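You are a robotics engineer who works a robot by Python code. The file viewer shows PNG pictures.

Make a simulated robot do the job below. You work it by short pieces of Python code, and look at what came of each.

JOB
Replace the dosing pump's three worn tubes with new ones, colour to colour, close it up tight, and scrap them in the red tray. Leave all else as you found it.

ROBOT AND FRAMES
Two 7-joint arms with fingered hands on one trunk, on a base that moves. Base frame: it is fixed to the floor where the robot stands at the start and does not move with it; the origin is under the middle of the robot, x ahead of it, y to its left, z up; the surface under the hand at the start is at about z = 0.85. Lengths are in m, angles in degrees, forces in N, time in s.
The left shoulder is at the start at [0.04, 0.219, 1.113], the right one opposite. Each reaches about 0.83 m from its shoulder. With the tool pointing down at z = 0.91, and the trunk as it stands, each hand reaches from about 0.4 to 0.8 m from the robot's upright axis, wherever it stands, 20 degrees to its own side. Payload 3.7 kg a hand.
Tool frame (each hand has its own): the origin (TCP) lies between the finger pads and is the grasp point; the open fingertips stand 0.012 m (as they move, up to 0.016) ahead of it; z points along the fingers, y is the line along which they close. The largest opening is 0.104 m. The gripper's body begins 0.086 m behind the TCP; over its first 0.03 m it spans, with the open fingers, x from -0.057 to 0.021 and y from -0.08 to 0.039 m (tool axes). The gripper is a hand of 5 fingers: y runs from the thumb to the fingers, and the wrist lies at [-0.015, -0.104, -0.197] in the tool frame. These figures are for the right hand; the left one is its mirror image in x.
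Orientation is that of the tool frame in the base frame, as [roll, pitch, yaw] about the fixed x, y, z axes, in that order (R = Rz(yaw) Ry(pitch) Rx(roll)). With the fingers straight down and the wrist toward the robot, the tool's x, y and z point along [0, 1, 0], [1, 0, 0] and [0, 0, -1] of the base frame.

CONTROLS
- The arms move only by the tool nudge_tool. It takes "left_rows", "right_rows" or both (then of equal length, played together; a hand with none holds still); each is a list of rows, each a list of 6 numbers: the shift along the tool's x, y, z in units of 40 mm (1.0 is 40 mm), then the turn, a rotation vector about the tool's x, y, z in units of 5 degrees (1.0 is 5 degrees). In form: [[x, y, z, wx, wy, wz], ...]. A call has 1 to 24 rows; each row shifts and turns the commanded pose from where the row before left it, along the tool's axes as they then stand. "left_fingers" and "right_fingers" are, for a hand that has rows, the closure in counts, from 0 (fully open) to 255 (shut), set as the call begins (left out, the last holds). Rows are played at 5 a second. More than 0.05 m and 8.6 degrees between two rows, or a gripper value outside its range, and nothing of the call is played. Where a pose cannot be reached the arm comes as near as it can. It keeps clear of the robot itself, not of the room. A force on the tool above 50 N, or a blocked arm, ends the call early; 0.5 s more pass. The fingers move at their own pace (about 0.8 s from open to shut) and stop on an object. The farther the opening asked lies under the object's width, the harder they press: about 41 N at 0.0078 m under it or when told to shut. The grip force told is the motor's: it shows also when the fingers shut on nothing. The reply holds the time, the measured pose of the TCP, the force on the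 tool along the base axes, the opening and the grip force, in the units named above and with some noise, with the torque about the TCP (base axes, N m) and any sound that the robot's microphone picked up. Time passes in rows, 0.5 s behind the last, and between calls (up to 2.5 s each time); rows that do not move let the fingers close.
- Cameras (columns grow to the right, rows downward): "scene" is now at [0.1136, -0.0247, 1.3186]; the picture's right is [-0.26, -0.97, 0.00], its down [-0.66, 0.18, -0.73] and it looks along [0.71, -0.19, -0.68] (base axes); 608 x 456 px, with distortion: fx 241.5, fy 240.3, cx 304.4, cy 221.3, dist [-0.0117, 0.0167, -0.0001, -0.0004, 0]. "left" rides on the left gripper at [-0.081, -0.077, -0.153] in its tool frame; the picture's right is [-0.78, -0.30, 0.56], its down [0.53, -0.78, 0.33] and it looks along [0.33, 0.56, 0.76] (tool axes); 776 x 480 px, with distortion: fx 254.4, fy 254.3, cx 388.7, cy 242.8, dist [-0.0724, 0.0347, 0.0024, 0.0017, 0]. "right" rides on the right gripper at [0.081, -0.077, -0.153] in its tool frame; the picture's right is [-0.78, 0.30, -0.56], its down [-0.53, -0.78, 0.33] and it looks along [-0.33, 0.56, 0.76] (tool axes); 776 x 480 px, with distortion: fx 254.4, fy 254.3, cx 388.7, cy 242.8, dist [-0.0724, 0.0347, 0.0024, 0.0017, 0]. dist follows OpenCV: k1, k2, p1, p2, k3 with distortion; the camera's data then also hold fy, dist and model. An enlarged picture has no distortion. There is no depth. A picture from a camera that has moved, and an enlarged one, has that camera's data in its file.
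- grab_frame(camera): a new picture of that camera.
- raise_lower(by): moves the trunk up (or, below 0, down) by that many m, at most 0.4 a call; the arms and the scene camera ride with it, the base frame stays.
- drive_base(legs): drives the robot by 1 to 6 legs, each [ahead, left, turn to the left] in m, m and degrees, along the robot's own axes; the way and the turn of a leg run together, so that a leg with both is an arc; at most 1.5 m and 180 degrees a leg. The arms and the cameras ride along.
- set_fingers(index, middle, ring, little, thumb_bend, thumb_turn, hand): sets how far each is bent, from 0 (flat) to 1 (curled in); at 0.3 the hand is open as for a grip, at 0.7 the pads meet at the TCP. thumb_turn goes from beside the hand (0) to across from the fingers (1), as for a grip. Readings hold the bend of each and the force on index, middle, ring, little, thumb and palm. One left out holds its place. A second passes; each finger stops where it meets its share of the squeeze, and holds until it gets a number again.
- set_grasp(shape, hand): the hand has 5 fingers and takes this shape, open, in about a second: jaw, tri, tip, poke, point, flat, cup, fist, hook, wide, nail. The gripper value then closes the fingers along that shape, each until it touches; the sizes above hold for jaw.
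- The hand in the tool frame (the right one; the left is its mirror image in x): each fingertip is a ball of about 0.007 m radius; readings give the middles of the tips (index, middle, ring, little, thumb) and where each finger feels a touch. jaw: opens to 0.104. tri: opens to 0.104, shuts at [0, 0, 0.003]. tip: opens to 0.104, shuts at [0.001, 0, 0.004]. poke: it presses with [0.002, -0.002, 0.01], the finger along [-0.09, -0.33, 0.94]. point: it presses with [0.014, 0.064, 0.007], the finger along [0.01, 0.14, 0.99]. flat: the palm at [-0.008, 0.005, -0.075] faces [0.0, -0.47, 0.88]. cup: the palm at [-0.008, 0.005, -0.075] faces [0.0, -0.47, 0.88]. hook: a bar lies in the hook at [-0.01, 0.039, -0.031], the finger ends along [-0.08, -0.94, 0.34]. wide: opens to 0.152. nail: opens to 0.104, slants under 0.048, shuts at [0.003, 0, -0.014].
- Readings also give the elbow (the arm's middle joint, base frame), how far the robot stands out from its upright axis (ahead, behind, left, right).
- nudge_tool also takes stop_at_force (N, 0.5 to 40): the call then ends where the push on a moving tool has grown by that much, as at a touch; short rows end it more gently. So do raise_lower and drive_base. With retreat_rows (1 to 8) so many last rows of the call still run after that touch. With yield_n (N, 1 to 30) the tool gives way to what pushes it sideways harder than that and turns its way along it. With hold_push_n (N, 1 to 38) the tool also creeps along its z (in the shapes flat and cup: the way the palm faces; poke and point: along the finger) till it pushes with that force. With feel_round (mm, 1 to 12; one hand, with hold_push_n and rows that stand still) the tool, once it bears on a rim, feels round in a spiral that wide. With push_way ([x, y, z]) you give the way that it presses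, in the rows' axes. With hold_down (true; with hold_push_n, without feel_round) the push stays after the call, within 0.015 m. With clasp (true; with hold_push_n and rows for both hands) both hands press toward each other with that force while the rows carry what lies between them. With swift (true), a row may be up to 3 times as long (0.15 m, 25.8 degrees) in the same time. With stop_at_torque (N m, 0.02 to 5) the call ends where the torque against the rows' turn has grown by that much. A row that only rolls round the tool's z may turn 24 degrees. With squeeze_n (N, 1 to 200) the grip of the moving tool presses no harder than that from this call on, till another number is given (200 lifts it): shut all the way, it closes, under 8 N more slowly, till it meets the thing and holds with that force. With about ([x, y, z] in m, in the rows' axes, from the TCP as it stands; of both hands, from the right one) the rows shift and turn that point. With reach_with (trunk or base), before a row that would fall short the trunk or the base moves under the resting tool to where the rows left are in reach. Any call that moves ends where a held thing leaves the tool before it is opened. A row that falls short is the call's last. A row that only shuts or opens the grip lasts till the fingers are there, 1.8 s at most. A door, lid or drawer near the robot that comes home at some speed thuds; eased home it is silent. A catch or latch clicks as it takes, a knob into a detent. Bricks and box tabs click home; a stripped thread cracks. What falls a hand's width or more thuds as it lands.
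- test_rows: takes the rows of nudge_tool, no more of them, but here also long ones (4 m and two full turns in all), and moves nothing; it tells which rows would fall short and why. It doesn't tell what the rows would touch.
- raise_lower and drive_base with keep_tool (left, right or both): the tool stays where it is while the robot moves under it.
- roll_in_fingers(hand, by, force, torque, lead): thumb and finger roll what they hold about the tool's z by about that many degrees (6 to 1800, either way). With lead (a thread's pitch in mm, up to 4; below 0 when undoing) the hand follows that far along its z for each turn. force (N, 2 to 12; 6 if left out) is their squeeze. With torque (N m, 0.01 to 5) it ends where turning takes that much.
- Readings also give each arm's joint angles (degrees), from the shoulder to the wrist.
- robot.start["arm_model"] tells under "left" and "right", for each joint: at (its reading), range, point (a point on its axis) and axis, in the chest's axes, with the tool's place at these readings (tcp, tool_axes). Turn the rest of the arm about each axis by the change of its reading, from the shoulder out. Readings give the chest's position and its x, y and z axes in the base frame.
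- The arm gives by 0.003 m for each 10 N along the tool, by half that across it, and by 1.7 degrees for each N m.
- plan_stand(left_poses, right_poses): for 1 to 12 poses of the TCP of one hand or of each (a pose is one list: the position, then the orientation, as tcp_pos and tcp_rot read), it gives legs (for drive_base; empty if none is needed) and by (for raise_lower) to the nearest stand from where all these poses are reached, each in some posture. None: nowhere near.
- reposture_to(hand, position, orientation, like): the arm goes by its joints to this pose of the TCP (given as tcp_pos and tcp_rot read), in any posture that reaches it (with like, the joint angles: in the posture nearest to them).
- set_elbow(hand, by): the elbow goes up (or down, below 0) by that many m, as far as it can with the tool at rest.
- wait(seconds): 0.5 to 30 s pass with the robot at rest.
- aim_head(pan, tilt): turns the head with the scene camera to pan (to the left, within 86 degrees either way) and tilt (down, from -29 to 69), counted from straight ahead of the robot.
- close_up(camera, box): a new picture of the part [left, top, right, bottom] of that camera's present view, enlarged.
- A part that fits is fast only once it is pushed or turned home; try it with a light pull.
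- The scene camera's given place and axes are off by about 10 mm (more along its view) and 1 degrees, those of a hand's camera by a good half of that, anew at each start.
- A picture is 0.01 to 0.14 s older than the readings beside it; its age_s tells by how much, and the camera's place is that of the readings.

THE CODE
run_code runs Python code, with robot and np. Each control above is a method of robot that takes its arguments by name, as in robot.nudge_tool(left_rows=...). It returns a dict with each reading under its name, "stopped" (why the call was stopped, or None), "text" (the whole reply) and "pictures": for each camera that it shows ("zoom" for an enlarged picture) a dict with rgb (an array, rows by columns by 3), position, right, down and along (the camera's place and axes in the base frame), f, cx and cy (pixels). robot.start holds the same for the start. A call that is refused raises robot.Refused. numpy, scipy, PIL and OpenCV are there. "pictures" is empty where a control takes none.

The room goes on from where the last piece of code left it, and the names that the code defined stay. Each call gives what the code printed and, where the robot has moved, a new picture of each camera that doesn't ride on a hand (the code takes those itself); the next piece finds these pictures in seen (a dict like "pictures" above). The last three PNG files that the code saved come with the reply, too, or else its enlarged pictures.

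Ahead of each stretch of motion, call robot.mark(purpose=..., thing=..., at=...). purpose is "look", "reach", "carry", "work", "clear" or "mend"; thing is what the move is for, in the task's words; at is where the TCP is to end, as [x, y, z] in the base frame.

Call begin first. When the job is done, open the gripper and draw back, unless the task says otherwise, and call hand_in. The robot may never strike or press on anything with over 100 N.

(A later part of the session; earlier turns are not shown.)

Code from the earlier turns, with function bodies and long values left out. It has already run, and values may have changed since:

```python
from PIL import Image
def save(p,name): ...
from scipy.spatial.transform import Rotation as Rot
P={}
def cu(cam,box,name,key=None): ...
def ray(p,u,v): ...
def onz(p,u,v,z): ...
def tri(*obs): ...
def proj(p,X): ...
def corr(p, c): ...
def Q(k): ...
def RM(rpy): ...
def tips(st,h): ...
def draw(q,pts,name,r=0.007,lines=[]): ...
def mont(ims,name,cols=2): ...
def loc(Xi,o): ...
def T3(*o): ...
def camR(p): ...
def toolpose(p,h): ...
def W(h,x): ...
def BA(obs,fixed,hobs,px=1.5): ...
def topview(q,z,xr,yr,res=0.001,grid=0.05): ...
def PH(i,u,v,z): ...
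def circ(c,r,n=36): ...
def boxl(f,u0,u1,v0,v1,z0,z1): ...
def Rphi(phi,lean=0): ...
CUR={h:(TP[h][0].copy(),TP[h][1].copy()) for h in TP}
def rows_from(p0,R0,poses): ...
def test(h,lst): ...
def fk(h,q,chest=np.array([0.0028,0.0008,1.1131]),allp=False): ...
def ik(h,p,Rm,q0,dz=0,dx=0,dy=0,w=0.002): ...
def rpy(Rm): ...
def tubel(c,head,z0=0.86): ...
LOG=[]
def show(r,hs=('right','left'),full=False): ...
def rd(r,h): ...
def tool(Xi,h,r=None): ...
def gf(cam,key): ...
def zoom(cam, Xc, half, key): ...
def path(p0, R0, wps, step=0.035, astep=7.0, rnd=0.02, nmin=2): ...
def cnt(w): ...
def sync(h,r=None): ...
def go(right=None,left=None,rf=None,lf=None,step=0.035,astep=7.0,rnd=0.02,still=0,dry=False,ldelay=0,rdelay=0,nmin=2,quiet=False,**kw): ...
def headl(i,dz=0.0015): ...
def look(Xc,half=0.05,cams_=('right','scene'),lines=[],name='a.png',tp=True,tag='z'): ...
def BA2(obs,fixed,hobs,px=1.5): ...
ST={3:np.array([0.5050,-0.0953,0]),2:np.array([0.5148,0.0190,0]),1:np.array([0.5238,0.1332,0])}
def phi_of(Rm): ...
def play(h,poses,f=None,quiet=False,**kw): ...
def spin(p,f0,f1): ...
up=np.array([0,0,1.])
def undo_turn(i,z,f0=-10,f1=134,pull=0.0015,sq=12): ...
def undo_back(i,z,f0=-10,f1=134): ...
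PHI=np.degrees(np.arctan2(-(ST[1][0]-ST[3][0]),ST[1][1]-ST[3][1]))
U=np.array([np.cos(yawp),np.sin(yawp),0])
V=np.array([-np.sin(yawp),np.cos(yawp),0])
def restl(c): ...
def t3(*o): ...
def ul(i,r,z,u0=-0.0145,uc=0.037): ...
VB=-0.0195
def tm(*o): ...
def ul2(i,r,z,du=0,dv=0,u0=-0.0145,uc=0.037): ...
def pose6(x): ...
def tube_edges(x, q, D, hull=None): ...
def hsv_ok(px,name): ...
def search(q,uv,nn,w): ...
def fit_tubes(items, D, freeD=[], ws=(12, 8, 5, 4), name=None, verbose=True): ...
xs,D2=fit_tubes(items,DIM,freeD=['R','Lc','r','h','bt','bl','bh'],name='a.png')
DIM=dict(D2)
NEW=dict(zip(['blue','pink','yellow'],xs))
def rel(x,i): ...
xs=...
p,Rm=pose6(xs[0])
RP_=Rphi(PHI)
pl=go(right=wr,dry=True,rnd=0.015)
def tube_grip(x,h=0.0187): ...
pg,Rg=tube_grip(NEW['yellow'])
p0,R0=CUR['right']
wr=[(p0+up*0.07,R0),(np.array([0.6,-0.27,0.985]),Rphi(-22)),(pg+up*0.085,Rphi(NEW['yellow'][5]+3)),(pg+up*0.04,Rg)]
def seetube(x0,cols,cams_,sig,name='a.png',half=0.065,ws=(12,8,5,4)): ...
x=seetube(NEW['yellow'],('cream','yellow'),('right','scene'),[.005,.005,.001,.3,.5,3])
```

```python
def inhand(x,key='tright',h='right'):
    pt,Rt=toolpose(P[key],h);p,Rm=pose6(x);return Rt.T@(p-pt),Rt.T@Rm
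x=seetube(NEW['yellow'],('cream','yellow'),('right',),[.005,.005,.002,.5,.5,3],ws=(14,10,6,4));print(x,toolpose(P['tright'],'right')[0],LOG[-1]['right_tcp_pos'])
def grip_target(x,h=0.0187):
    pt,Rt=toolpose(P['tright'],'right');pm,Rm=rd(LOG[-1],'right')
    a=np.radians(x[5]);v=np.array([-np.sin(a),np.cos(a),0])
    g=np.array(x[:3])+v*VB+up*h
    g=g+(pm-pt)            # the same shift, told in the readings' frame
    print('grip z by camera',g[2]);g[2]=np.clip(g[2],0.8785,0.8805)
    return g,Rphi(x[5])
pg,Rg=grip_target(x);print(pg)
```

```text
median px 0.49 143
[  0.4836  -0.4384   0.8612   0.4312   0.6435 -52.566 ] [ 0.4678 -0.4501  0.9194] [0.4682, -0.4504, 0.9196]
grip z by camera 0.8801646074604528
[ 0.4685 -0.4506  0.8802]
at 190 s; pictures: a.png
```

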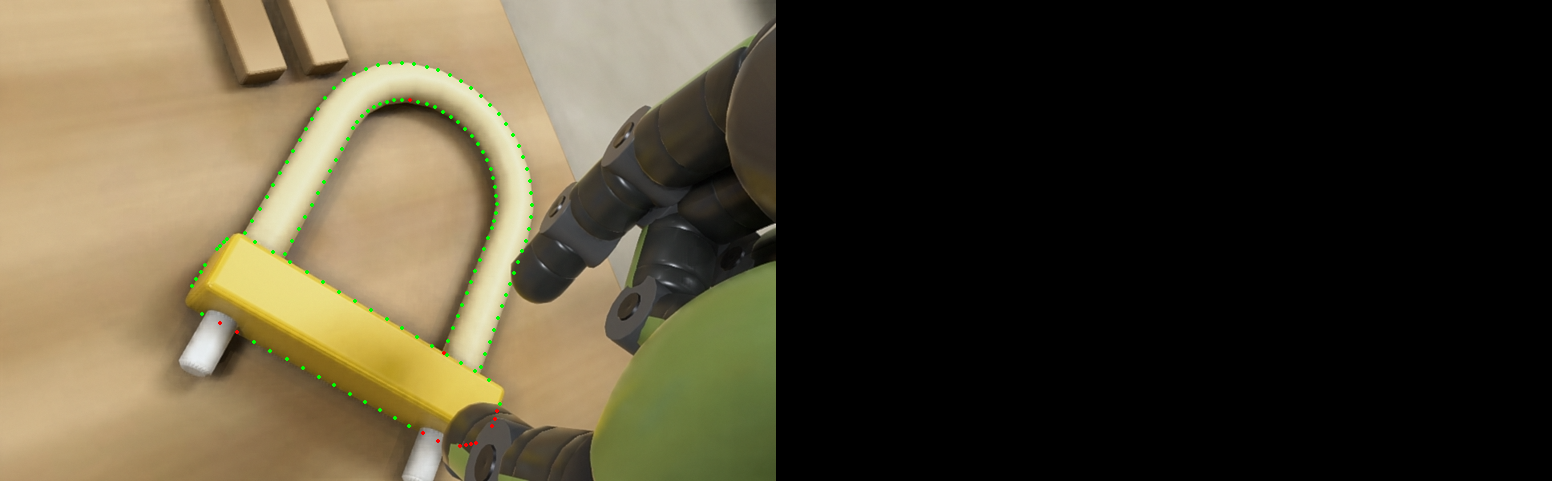

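```python
sync('right')
r=go(right=[(pg,Rg)],step=0.014)
r=play('right',[CUR['right']]*3,255,squeeze_n=22);print(r['right_fingertips'])
x=seetube(x,('cream','yellow'),('right',),[.005,.005,.002,2,2,3]);ph,Rh=inhand(x);print(x,ph,Rot.from_matrix(Rphi(0)@Rh).as_euler('xyz',degrees=True))
```

```text
t 190.8 stopped: None
  right [0.4688, -0.4501, 0.8801] [-179.8, 0.0, 37.6] F [0.3, 0.0, 0.2] M [-0.01, -0.01, 0.01] open 0.0276 grip 0.1 [0.1, 0.0, 0.1, 0.1, 0.0, 0.0]
  > right joints allow a turn about the tool's z of: [90.0, -240.0]
   err right [ 0.3  0.5 -0.1] [0.2 0.1 0.2]
t 192.7 stopped: None
  right [0.4693, -0.4503, 0.8794] [-179.8, -0.1, 37.6] F [0.2, 0.2, -0.6] M [-0.02, -0.01, -0.04] open 0.0099 grip 21.6 [21.1, 0.0, 0.1, 0.0, 21.4, 0.0]
  > right joints allow a turn about the tool's z of: [90.0, -240.0]
[[0.0011, 0.0117, 0.0036], [-0.0088, -0.0027, -0.0557], [-0.0248, -0.006, -0.0641], [-0.0362, -0.0072, -0.0681], [0.0007, -0.0137, 0.0032]]
median px 0.51 111
[  0.486   -0.4384   0.8603   0.1321   0.7575 -52.5381] [0.0194 0.0001 0.0182] [ 0.1853  0.4779 -0.0913]
at 193 s; pictures: scene, a.png
```

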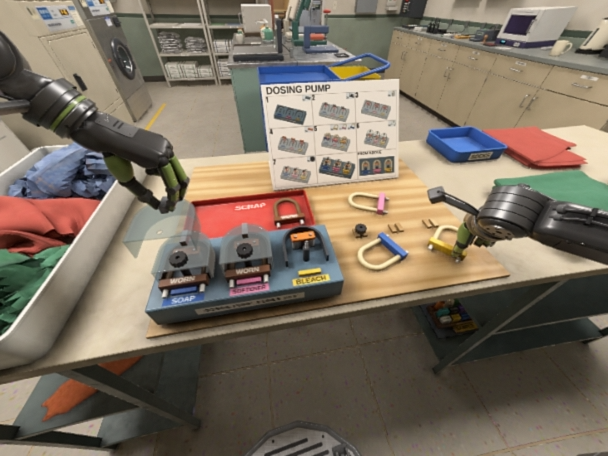

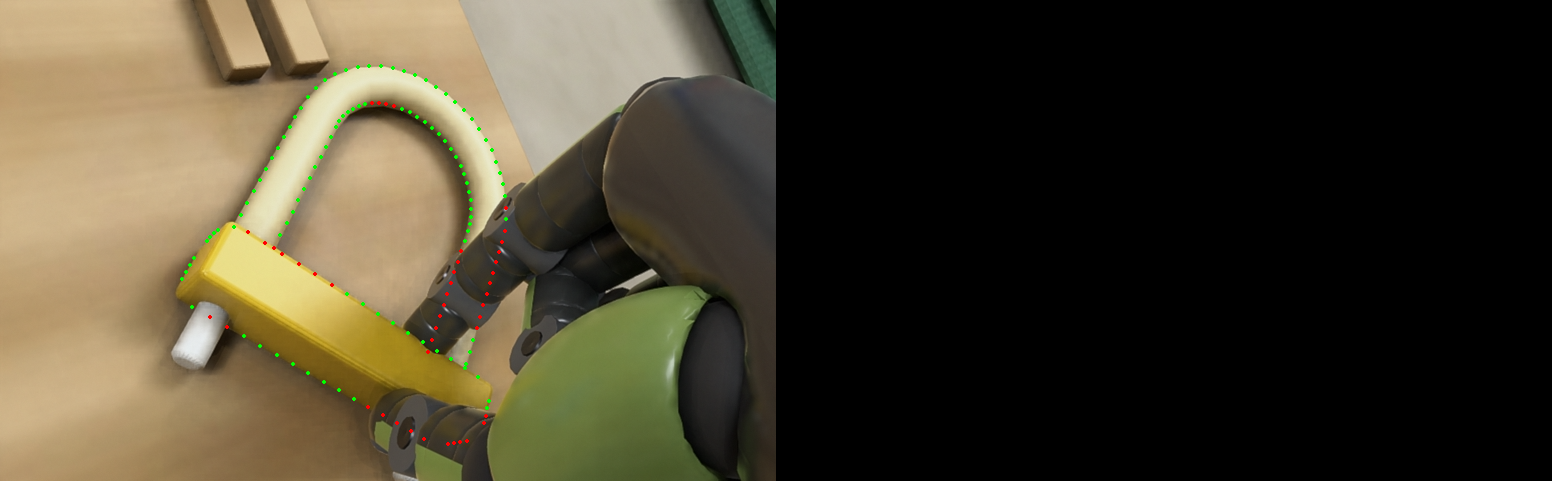

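```python
p0,R0=CUR['right']
robot.mark(purpose='carry',thing='new yellow tube',at=[float(a) for a in PH(3,-0.0212,VB,0.9355)])
hov=PH(3,-0.019,VB,0.978)
wr=[(p0+up*0.07,R0),(np.array([0.475,-0.30,1.005]),Rphi(-30)),(hov+up*0.03,RP_),(hov,RP_)]
pl=go(right=wr,dry=True,rnd=0.015);print(np.array([loc(p,ST[3]) for p,_ in pl['right']])[-6:])
r=go(right=wr,rnd=0.015)
def expect(r=None):
    pm,Rm=rd(r or LOG[-1],'right');return np.r_[pm+Rm@ph,Rot.from_matrix(Rm@Rh).as_euler('xyz',degrees=True)]
x=seetube(expect(),('cream','yellow'),('right','scene','left'),[.005,.005,.003,3,3,3],half=0.06);print(rel(expect(),3),rel(x,3))
def marks(i): return [PH(i,0,0,0.9705),PH(i,0.0365,0.016,0.9505),PH(i,0.0365,-0.016,0.9505)]
mont([draw(Q('t'+k),marks(3),None,r=0.0015) for k in ('right','scene','left')],'b.png')
```

```text
15 rows: ['every row is in reach']
[[-0.0158 -0.1227  1.0063]
 [-0.0168 -0.0898  1.0069]
 [-0.0178 -0.0569  1.0074]
 [-0.0188 -0.0253  1.0066]
 [-0.019  -0.0195  0.9895]
 [-0.019  -0.0195  0.978 ]]
t 196.8 stopped: None
  right [0.4832, -0.1107, 0.9763] [-179.8, 0.1, 85.3] F [-0.3, 0.4, -0.4] M [-0.03, 0.01, -0.02] open 0.0099 grip 22.1 [21.1, 0.0, 0.0, 0.0, 21.2, 0.0]
  > right joints allow a turn about the tool's z of: [120.0, -250.0]
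   err right [-1.3  2.5 -1.7] [-0.1  0.2  0. ]
median px 0.95 316
[-20.4   2.2 958.    0.1   0.7  -0.1] [-19.7   2.5 956.5  -0.8   1.9   0.6]
at 197 s; pictures: scene, a.png, b.png
```

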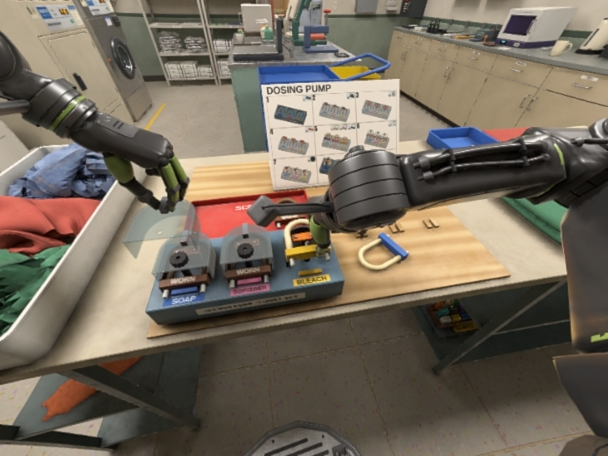

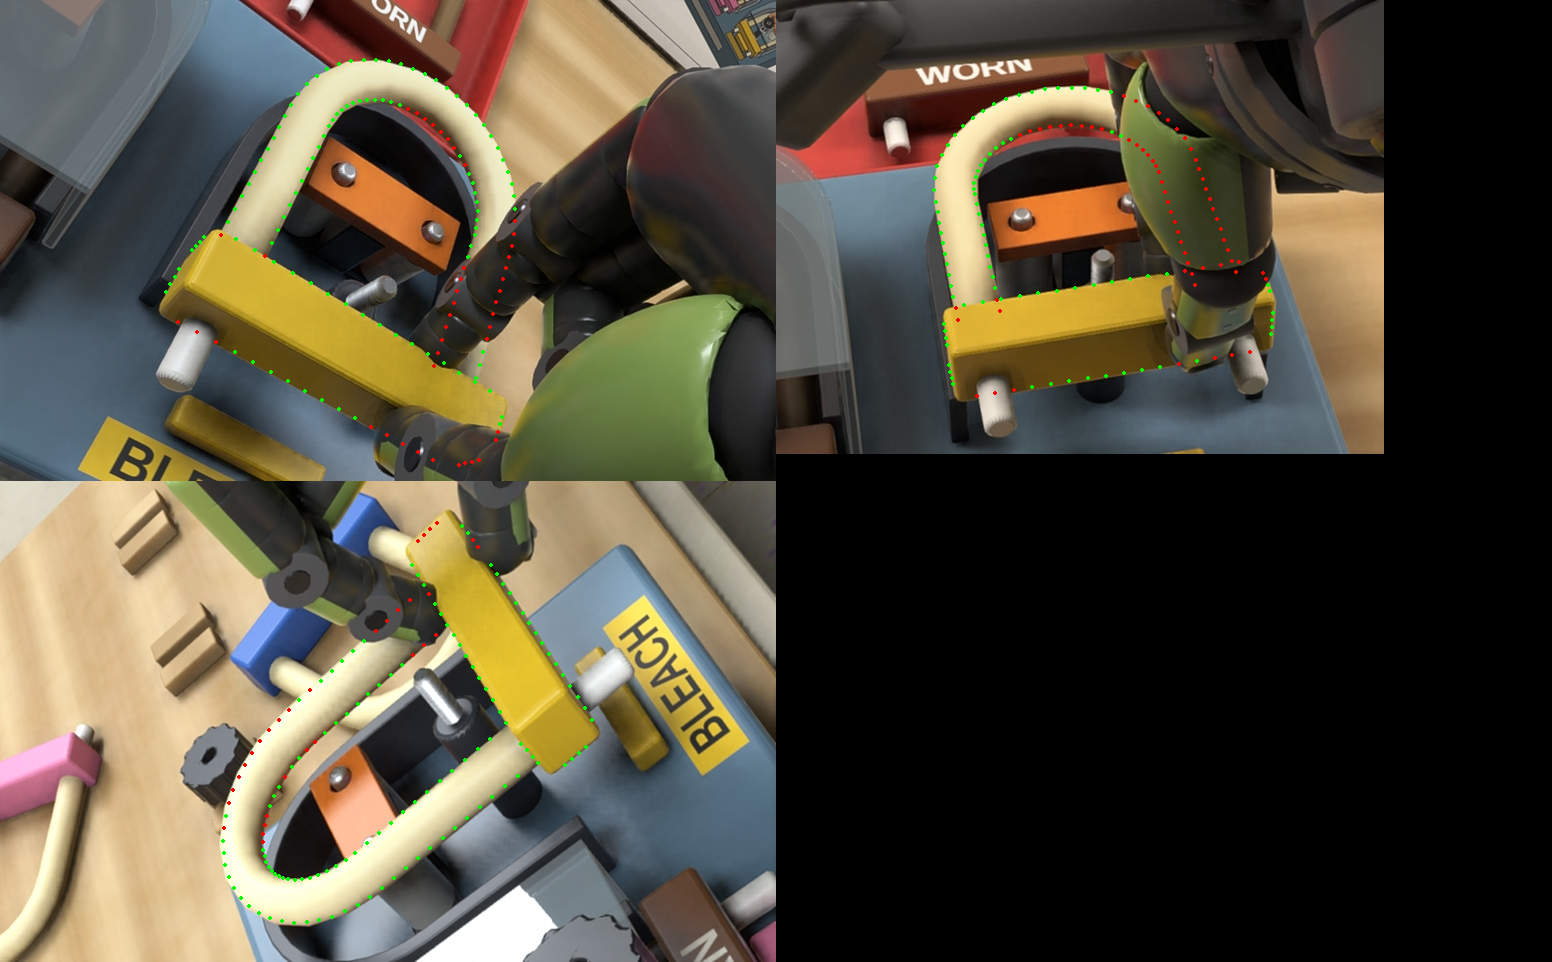

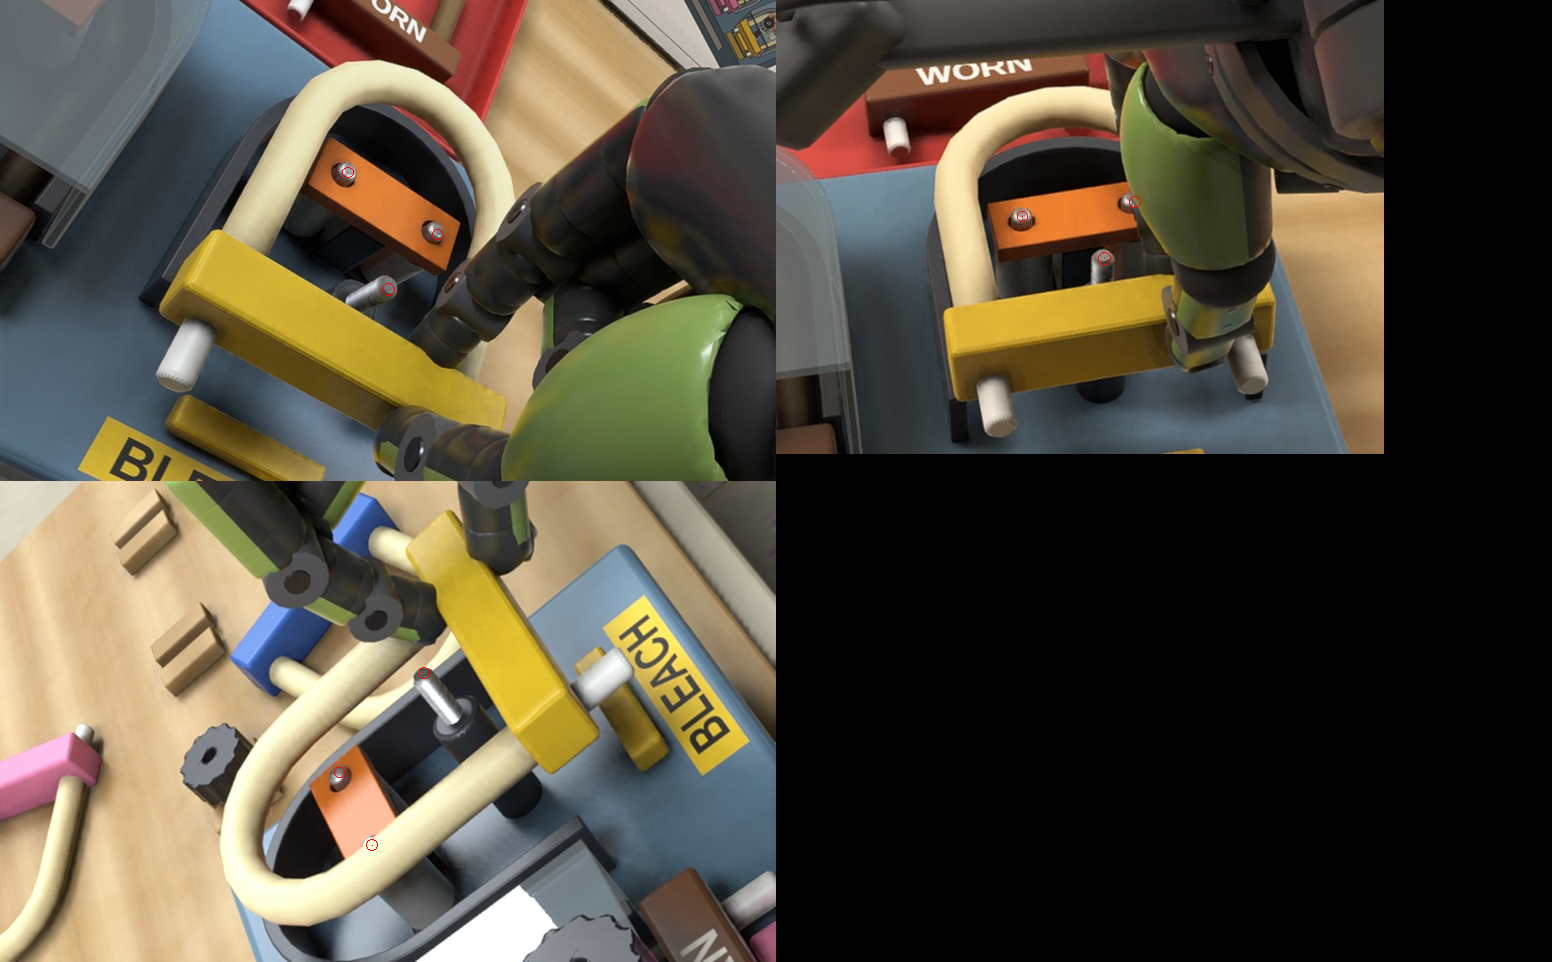

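```python
def steer(x,i,u,v,z,yaw=0,gain=0.8,pitch=0.3):
    # commanded pose that brings the held tube from pose x to (u,v,z) at head i
    p,Rm=pose6(x);pc,Rc=CUR['right']
    Rt=Rot.from_euler('xyz',[0,pitch,PHI+yaw],degrees=True).as_matrix()
    dR=Rot.from_rotvec(gain*Rot.from_matrix(Rt@Rm.T).as_rotvec()).as_matrix()
    pm=rd(LOG[-1],'right')[0]
    return pc+(PH(i,u,v,z)+dR@(pm-p)-pm),dR@Rc
pt,Rt=steer(x,3,-0.020,0.0005,0.943);p0=CUR['right'][0]
r=play('right',[(np.r_[p0[:2]+(pt-p0)[:2]*min(1,2*t),p0[2]+(pt-p0)[2]*t],Rt) for t in (0.25,0.5,0.75,1.0)],stop_at_force=3)
x=seetube(expect(),('cream','yellow'),('right','scene','left'),[.005,.005,.003,3,3,3],half=0.06);print(rel(expect(),3),rel(x,3))
```

```text
t 198.0 stopped: None
  right [0.4846, -0.1143, 0.9621] [178.9, -0.4, 84.8] F [0.1, -0.7, 1.0] M [0.03, -0.04, -0.03] open 0.0096 grip 22.7 [21.1, 0.0, 0.1, 0.0, 21.1, 0.1]
  > right joints allow a turn about the tool's z of: [110.0, -250.0]
median px 1.14 320
[-18.2  -1.1 944.    0.6  -0.6  -0.6] [-18.1   0.8 944.8   3.1  -1.1   0.3]
at 198 s; pictures: scene, a.png
```

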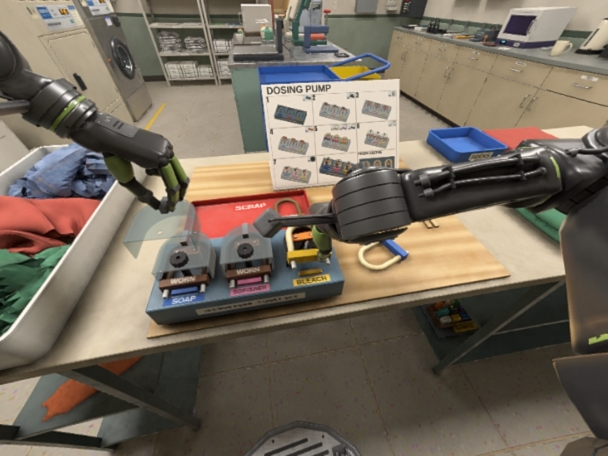

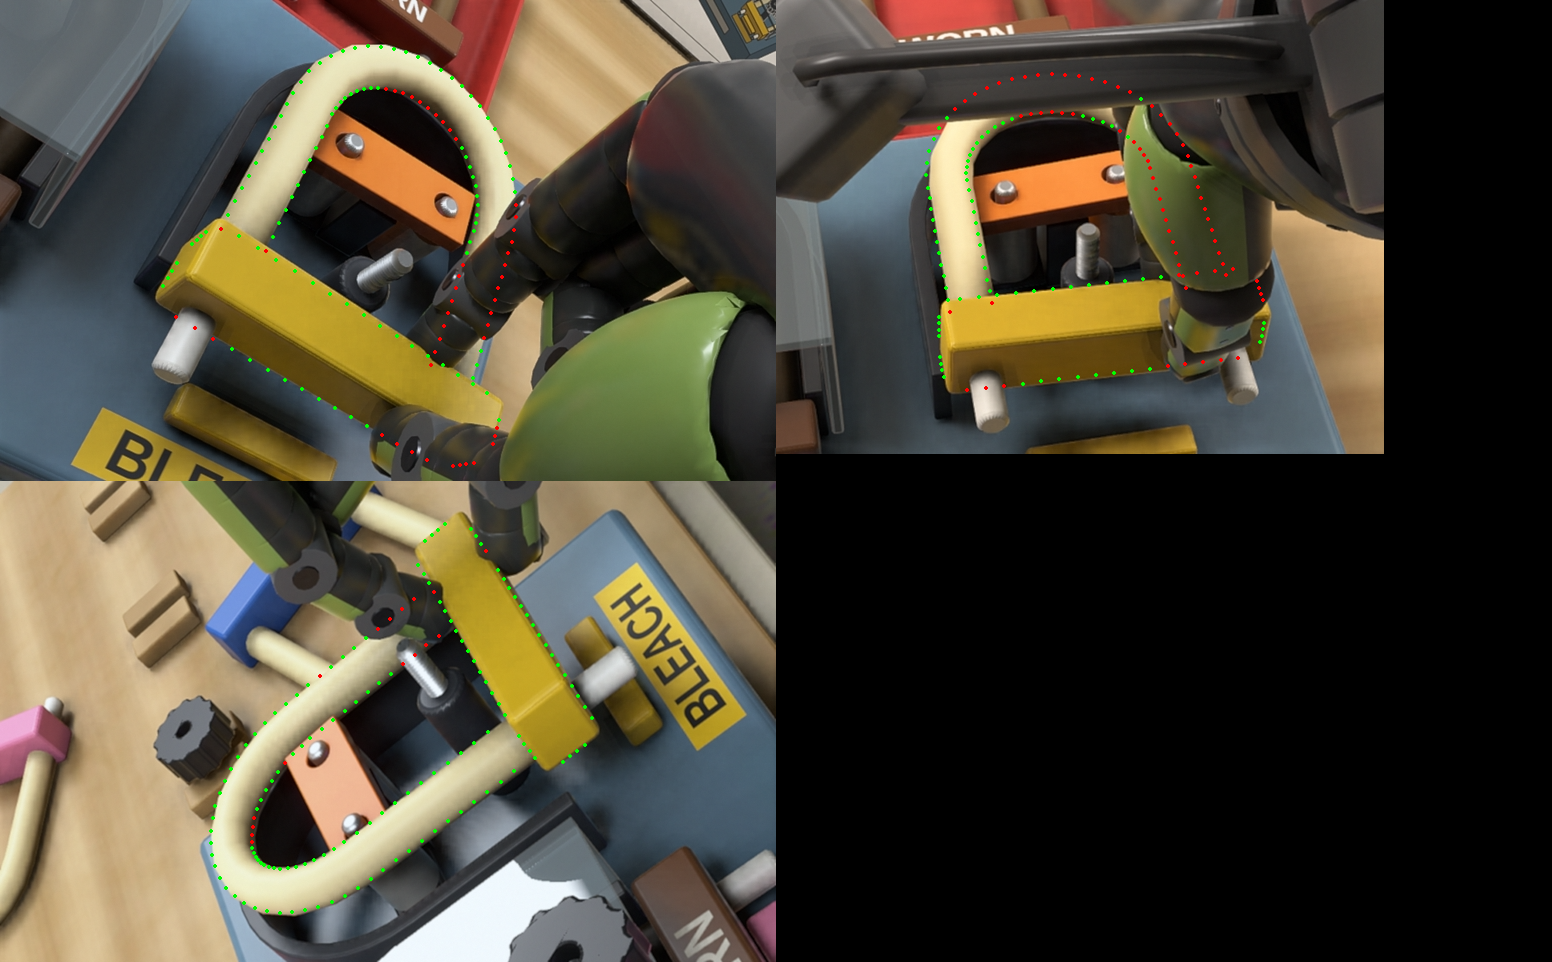

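```python
x1=seetube(x,('cream','yellow'),('right',),[.005,.005,.003,3,3,3],half=0.06,name=None);p_,R_=inhand(x1);print(rel(x1,3),p_,Rot.from_matrix(Rphi(0)@R_).as_euler('xyz',degrees=True))
for c in ('right','left','scene'): zoom(c,PH(3,0.035,0.015,0.947),0.025,'m'+c)
mont([Image.fromarray(P['m'+k]['rgb']) for k in ('right','scene','left')],'a.png')
print(LOG[-1]['text'])
```

```text
median px 0.53 108
[-18.6   1.9 946.8   3.9  -0.1  -0.1] [ 0.0203 -0.0002  0.0168] [3.3911 0.9266 0.496 ]
clock: 198.0
left_tcp_pos: [0.5736, 0.1304, 1.0599]
left_tcp_rot: [179.8, -0.1, -4.4]
left_contact_force: [-0.4, -0.2, -1.1]
left_moment: [-0.01, 0.0, 0.02]
left_opening: 0.0076
left_grasp_force: 15.0
left_shape: tri
left_bend: [0.68, 0.68, 1.0, 1.0, 0.66, 1.0]
left_finger forces: [6.9, 6.3, 0.1, 0.1, 13.2, 0.0]
left_fingertips: [[-0.01, 0.0095, 0.0034], [0.009, 0.0103, 0.0039], [0.0245, -0.0042, -0.0659], [0.037, -0.0058, -0.0706], [-0.0019, -0.0121, 0.0027]]
left_touch: [[-0.01, 0.0047, 0.0039], [0.0088, 0.0061, 0.0035], -, -, [-0.0011, -0.0073, 0.003]]
left_joint angles: [80.1, 28.5, -44.2, 82.2, 100.5, -101.3, -38.2]
left_elbow: [0.4097, 0.3825, 1.0827]
right_tcp_pos: [0.4846, -0.1143, 0.9621]
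right_tcp_rot: [178.9, -0.4, 84.8]
right_contact_force: [0.1, -0.7, 1.0]
right_moment: [0.03, -0.04, -0.03]
right_opening: 0.0096
right_grasp_force: 22.7
right_shape: tip
right_bend: [0.66, 1.0, 1.0, 1.0, 0.65, 1.0]
right_finger forces: [21.1, 0.0, 0.1, 0.0, 21.1, 0.1]
right_fingertips: [[0.0011, 0.0117, 0.0036], [-0.0089, -0.0025, -0.0584], [-0.0249, -0.0057, -0.0652], [-0.0354, -0.0066, -0.0706], [-0.0005, -0.0139, 0.0016]]
right_touch: [[0.0012, 0.0079, 0.0047], -, -, -, [0.0003, -0.008, 0.0031]]
right_joint angles: [100.3, 47.1, -90.3, 137.8, 62.0, -93.0, 95.2]
right_elbow: [0.3557, -0.4159, 1.157]
right joints allow a turn about the tool's z of: [110.0, -250.0]
trunk travel left (down, up): [-0.352, 0.119]
robot x, y, heading: [0.0908, 0.0253, 0.1]
stands out: [0.56, 0.372, 0.437, 0.5]
chest position: [0.0911, 0.0239, 1.115]
chest axes: [[1.0, -0.0001, -0.0022], [0.0001, 1.0, 0.0003], [0.0022, -0.0003, 1.0]]
head pan, tilt: [-15.0, 43.0]
at 198 s; pictures: a.png
```

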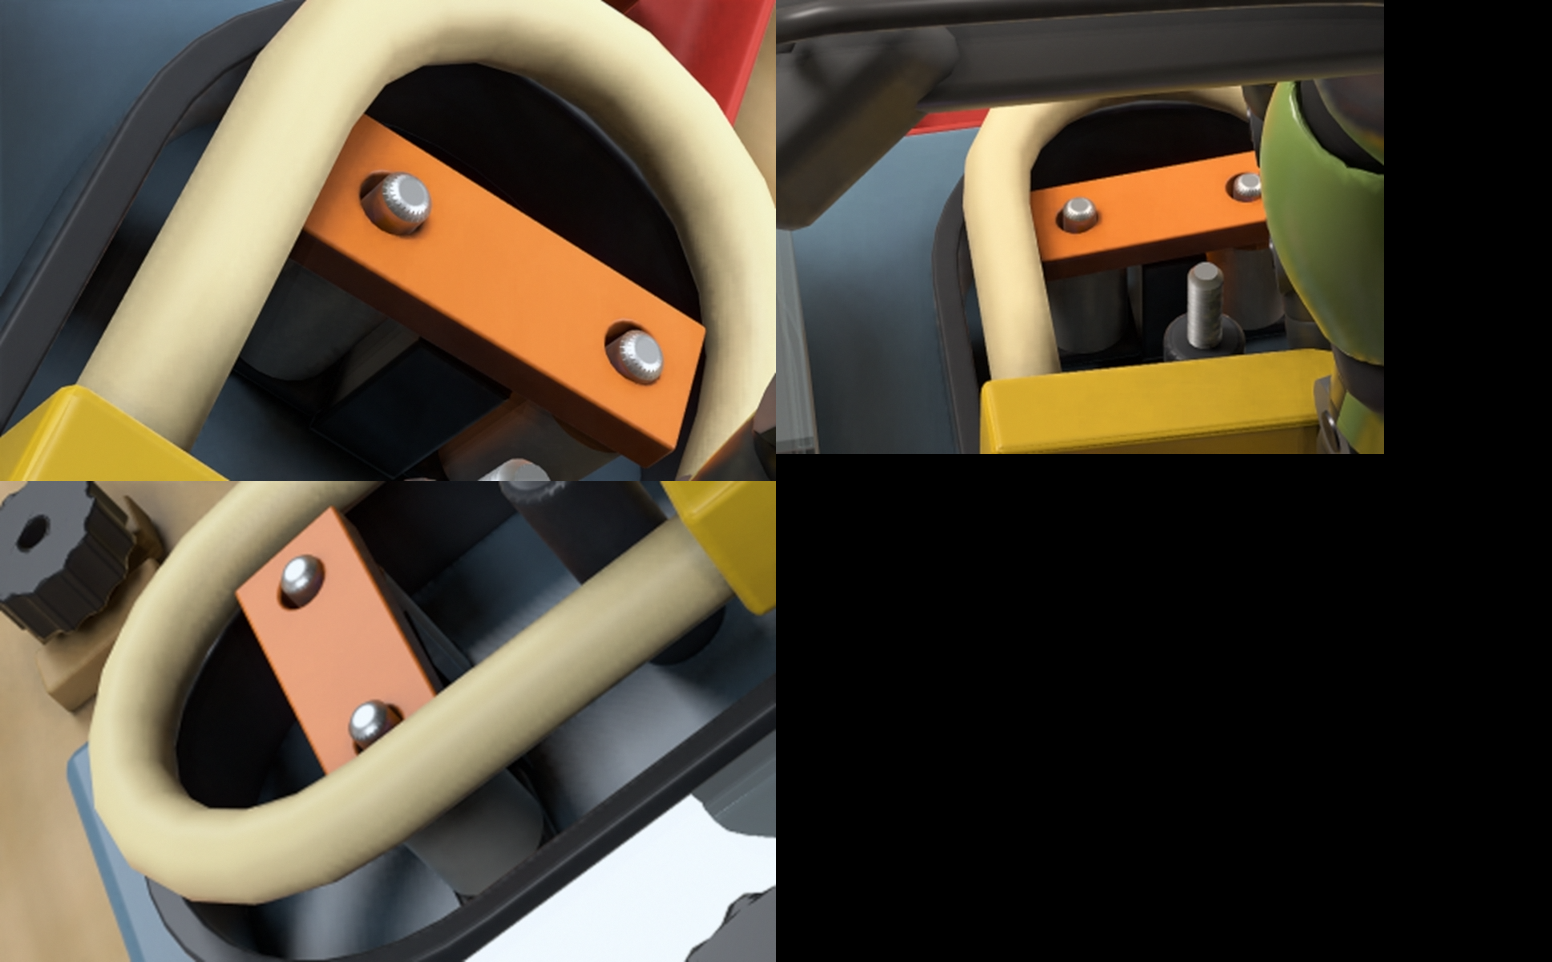

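```python
p0,R0=CUR['right'];d=V*0.0014+U*0.0012
r=play('right',[(p0+d*0.5,R0),(p0+d,R0),(p0+d,R0),(p0+d,R0)],stop_at_force=3);print(r.get('right_mean force'))
def see3(i,col,x0=None):
    global ph,Rh
    x1=seetube(expect() if x0 is None else x0,('cream',col),('right',),[.005,.005,.003,4,3,3],half=0.06,name=None);ph,Rh=inhand(x1)
    x=seetube(x1,('cream',col),('right','scene','left'),[.005,.005,.003,3,3,3],half=0.06,name=None,ws=(8,5,4))
    print('right only',rel(x1,i),'readings',rel(expect(),i),'all',rel(x,i),'inhand',ph,Rot.from_matrix(Rphi(0)@Rh).as_euler('xyz',degrees=True).round(1))
    for c in ('right','left','scene'): zoom(c,PH(i,0.02,0.0,0.94),0.045,'m'+c)
    mont([Image.fromarray(P['m'+k]['rgb']) for k in ('right','scene','left')],'a.png')
    return x
x=see3(3,'yellow',x)
```

```text
t 199.0 stopped: None
  right [0.4841, -0.1141, 0.9632] [178.9, -0.4, 84.8] F [-0.1, -0.1, 0.1] M [0.0, 0.0, -0.01] open 0.0096 grip 21.7 [21.0, 0.0, 0.1, 0.0, 21.0, 0.0]
  > right joints allow a turn about the tool's z of: [110.0, -250.0]
[0.01, -0.05, -0.42]
median px 0.53 110
median px 0.98 296
right only [-18.8   2.  946.4   1.8   0.5   0.2] readings [-19.2  -0.5 946.    1.7   0.4   0.3] all [-17.8   1.5 944.4   1.   -0.    0.1] inhand [ 0.0198 -0.0005  0.0174] [1.4 1.5 0.8]
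at 199 s; pictures: scene, a.png
```

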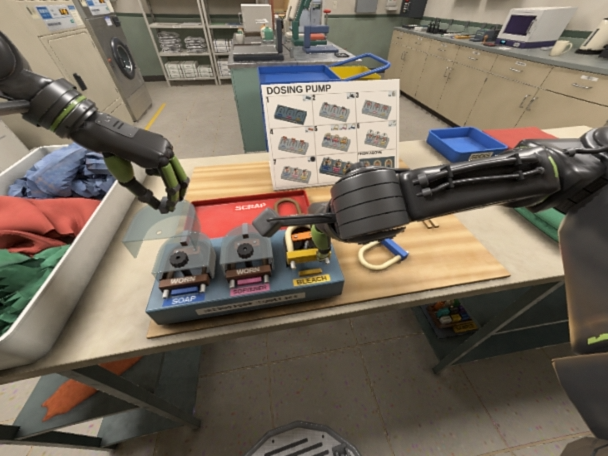

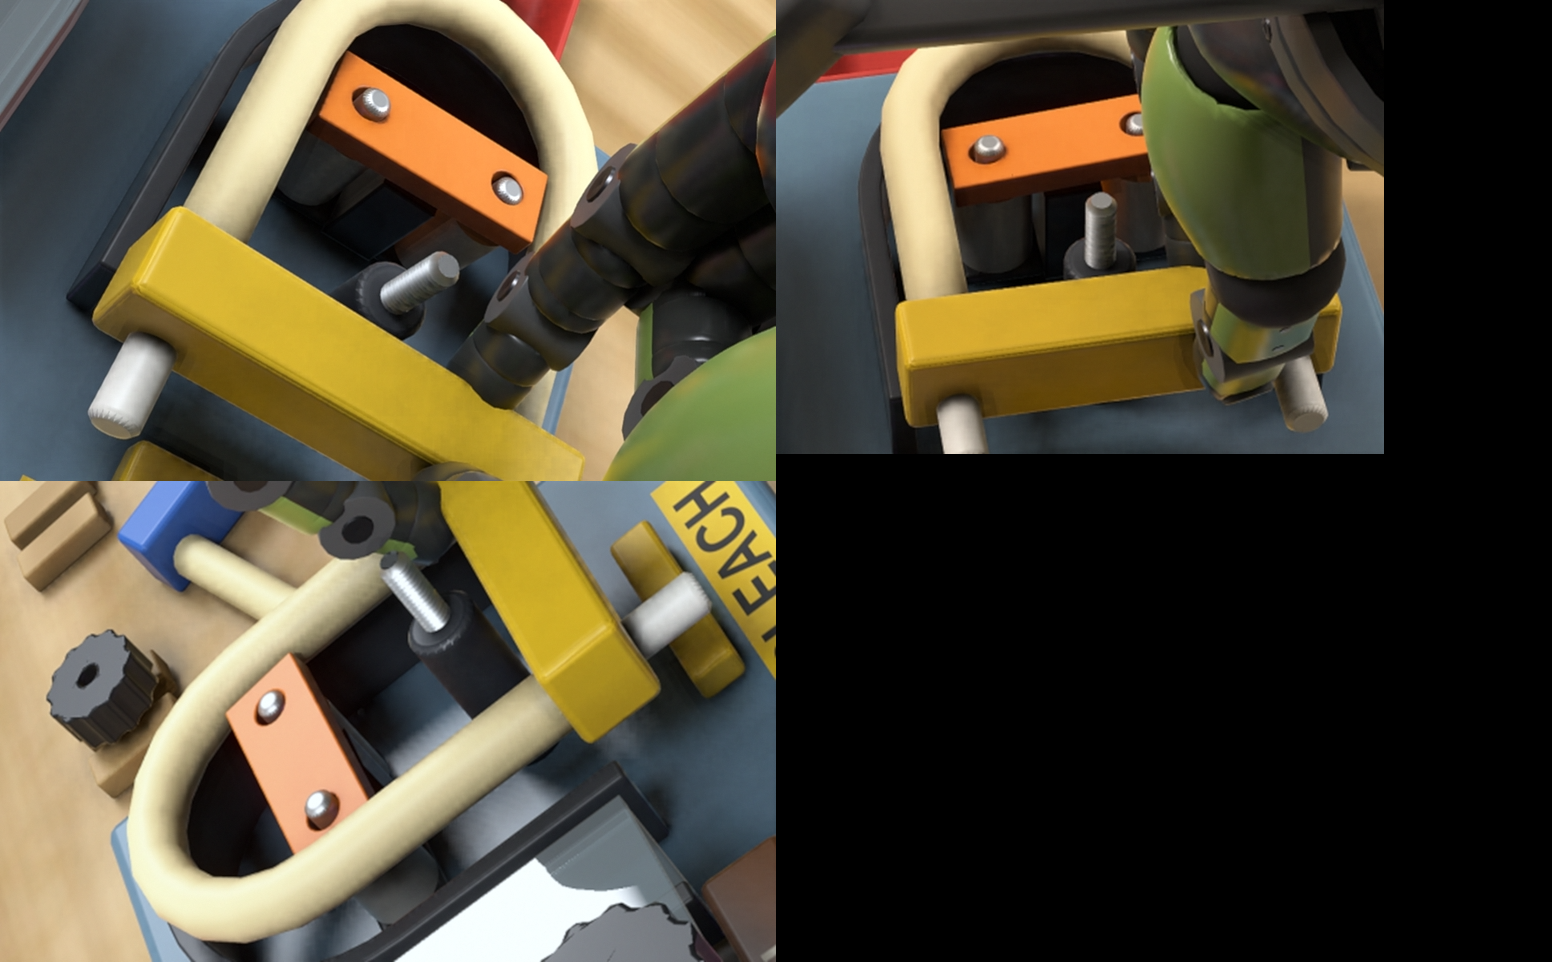

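```python
p0,R0=CUR['right']
r=play('right',[(p0+U*a+V*b-up*z,R0) for a,b,z in [(0,0,0.002),(-0.001,0,0.004),(-0.002,-0.0003,0.0055),(-0.003,-0.0005,0.007),(-0.003,-0.0005,0.009),(-0.003,-0.0005,0.011),(-0.003,-0.0005,0.011),(-0.003,-0.0005,0.011)]],stop_at_force=2.5);print(r.get('right_mean force'))
x=see3(3,'yellow')
```

```text
t 200.7 stopped: stopped in row 6 (right hand): the force on the tool changed by as much as was asked; the commanded pose now lies on the row's line, as far along as the tool got
  right [0.482, -0.114, 0.9567] [178.9, -0.4, 84.8] F [0.2, -0.5, -0.2] M [0.0, 0.0, -0.04] open 0.0095 grip 22.2 [20.8, 0.0, 0.0, 0.0, 20.8, 0.0]
  > right joints allow a turn about the tool's z of: [80.0, -250.0]
  > stopped in row 6 (right hand): the force on the tool changed by as much as was asked; the commanded pose now lies on the row's line, as far along as the tool got
None
median px 0.52 103
median px 0.99 297
right only [-21.4  -0.5 941.4  -0.3   0.8   0.7] readings [-22.2  -1.  939.9  -0.3   0.7   0.8] all [-20.2  -0.8 938.3  -2.1  -0.5   1. ] inhand [ 0.0194 -0.0013  0.0169] [-0.7  1.8  1.3]
at 201 s; pictures: scene, a.png
```

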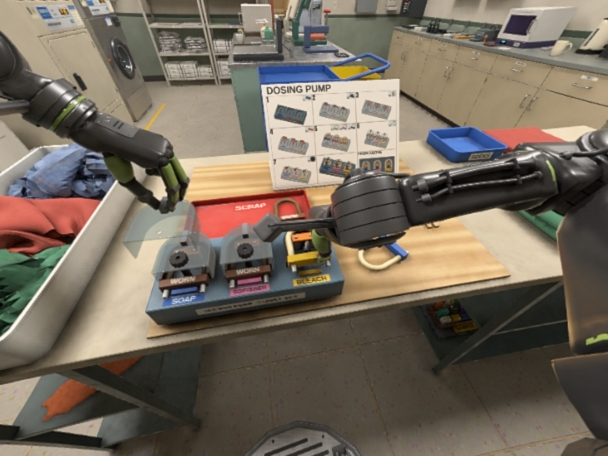

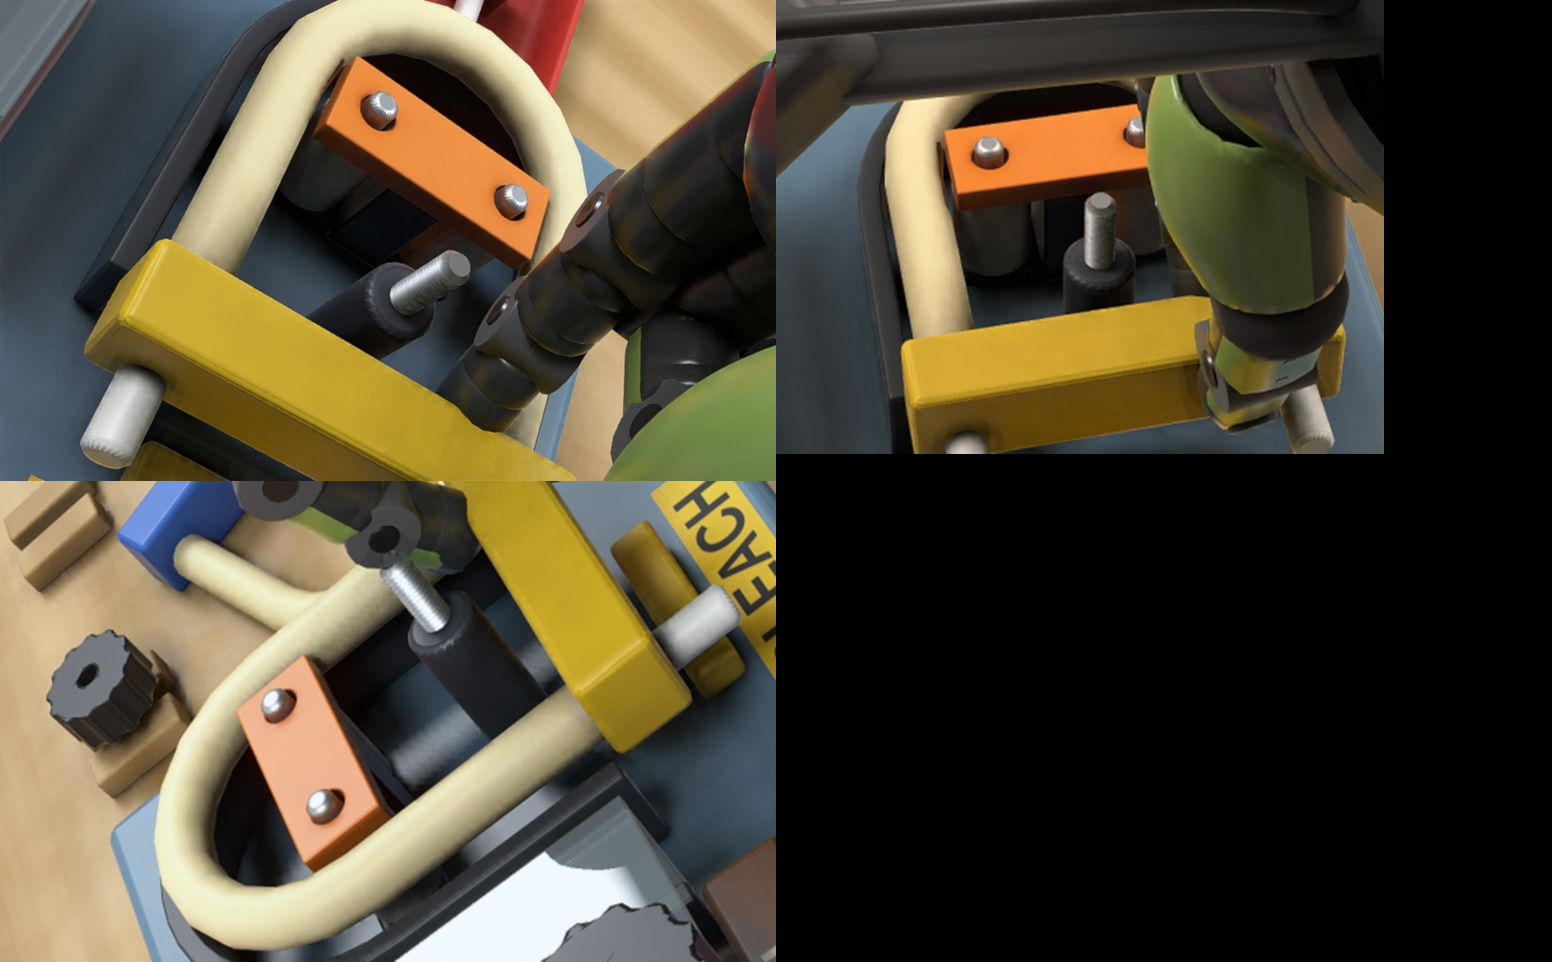

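```python
ims=[]
ls=[ul2(3,0.0395,0.9365,u0=-0.012,uc=0.0365,dv=0.0003),ul2(3,0.0435,0.9365,u0=-0.012,uc=0.0365,dv=0.0003)]
ls+=[[ls[0][0],ls[1][0]],[ls[0][-1],ls[1][-1]]]
for k in ('o3right','o3left','o3scene','mleft'): ims.append(draw(Q(k),[],None,lines=ls))
mont(ims,'a.png')
for c in ('right','left','scene'): zoom(c,PH(3,0.0,-0.035,0.94),0.025,'k'+c)
mont([draw(Q('k'+k),[],None,lines=ls) for k in ('right','scene','left')],'b.png')
```

```text
at 201 s; pictures: a.png, b.png
```

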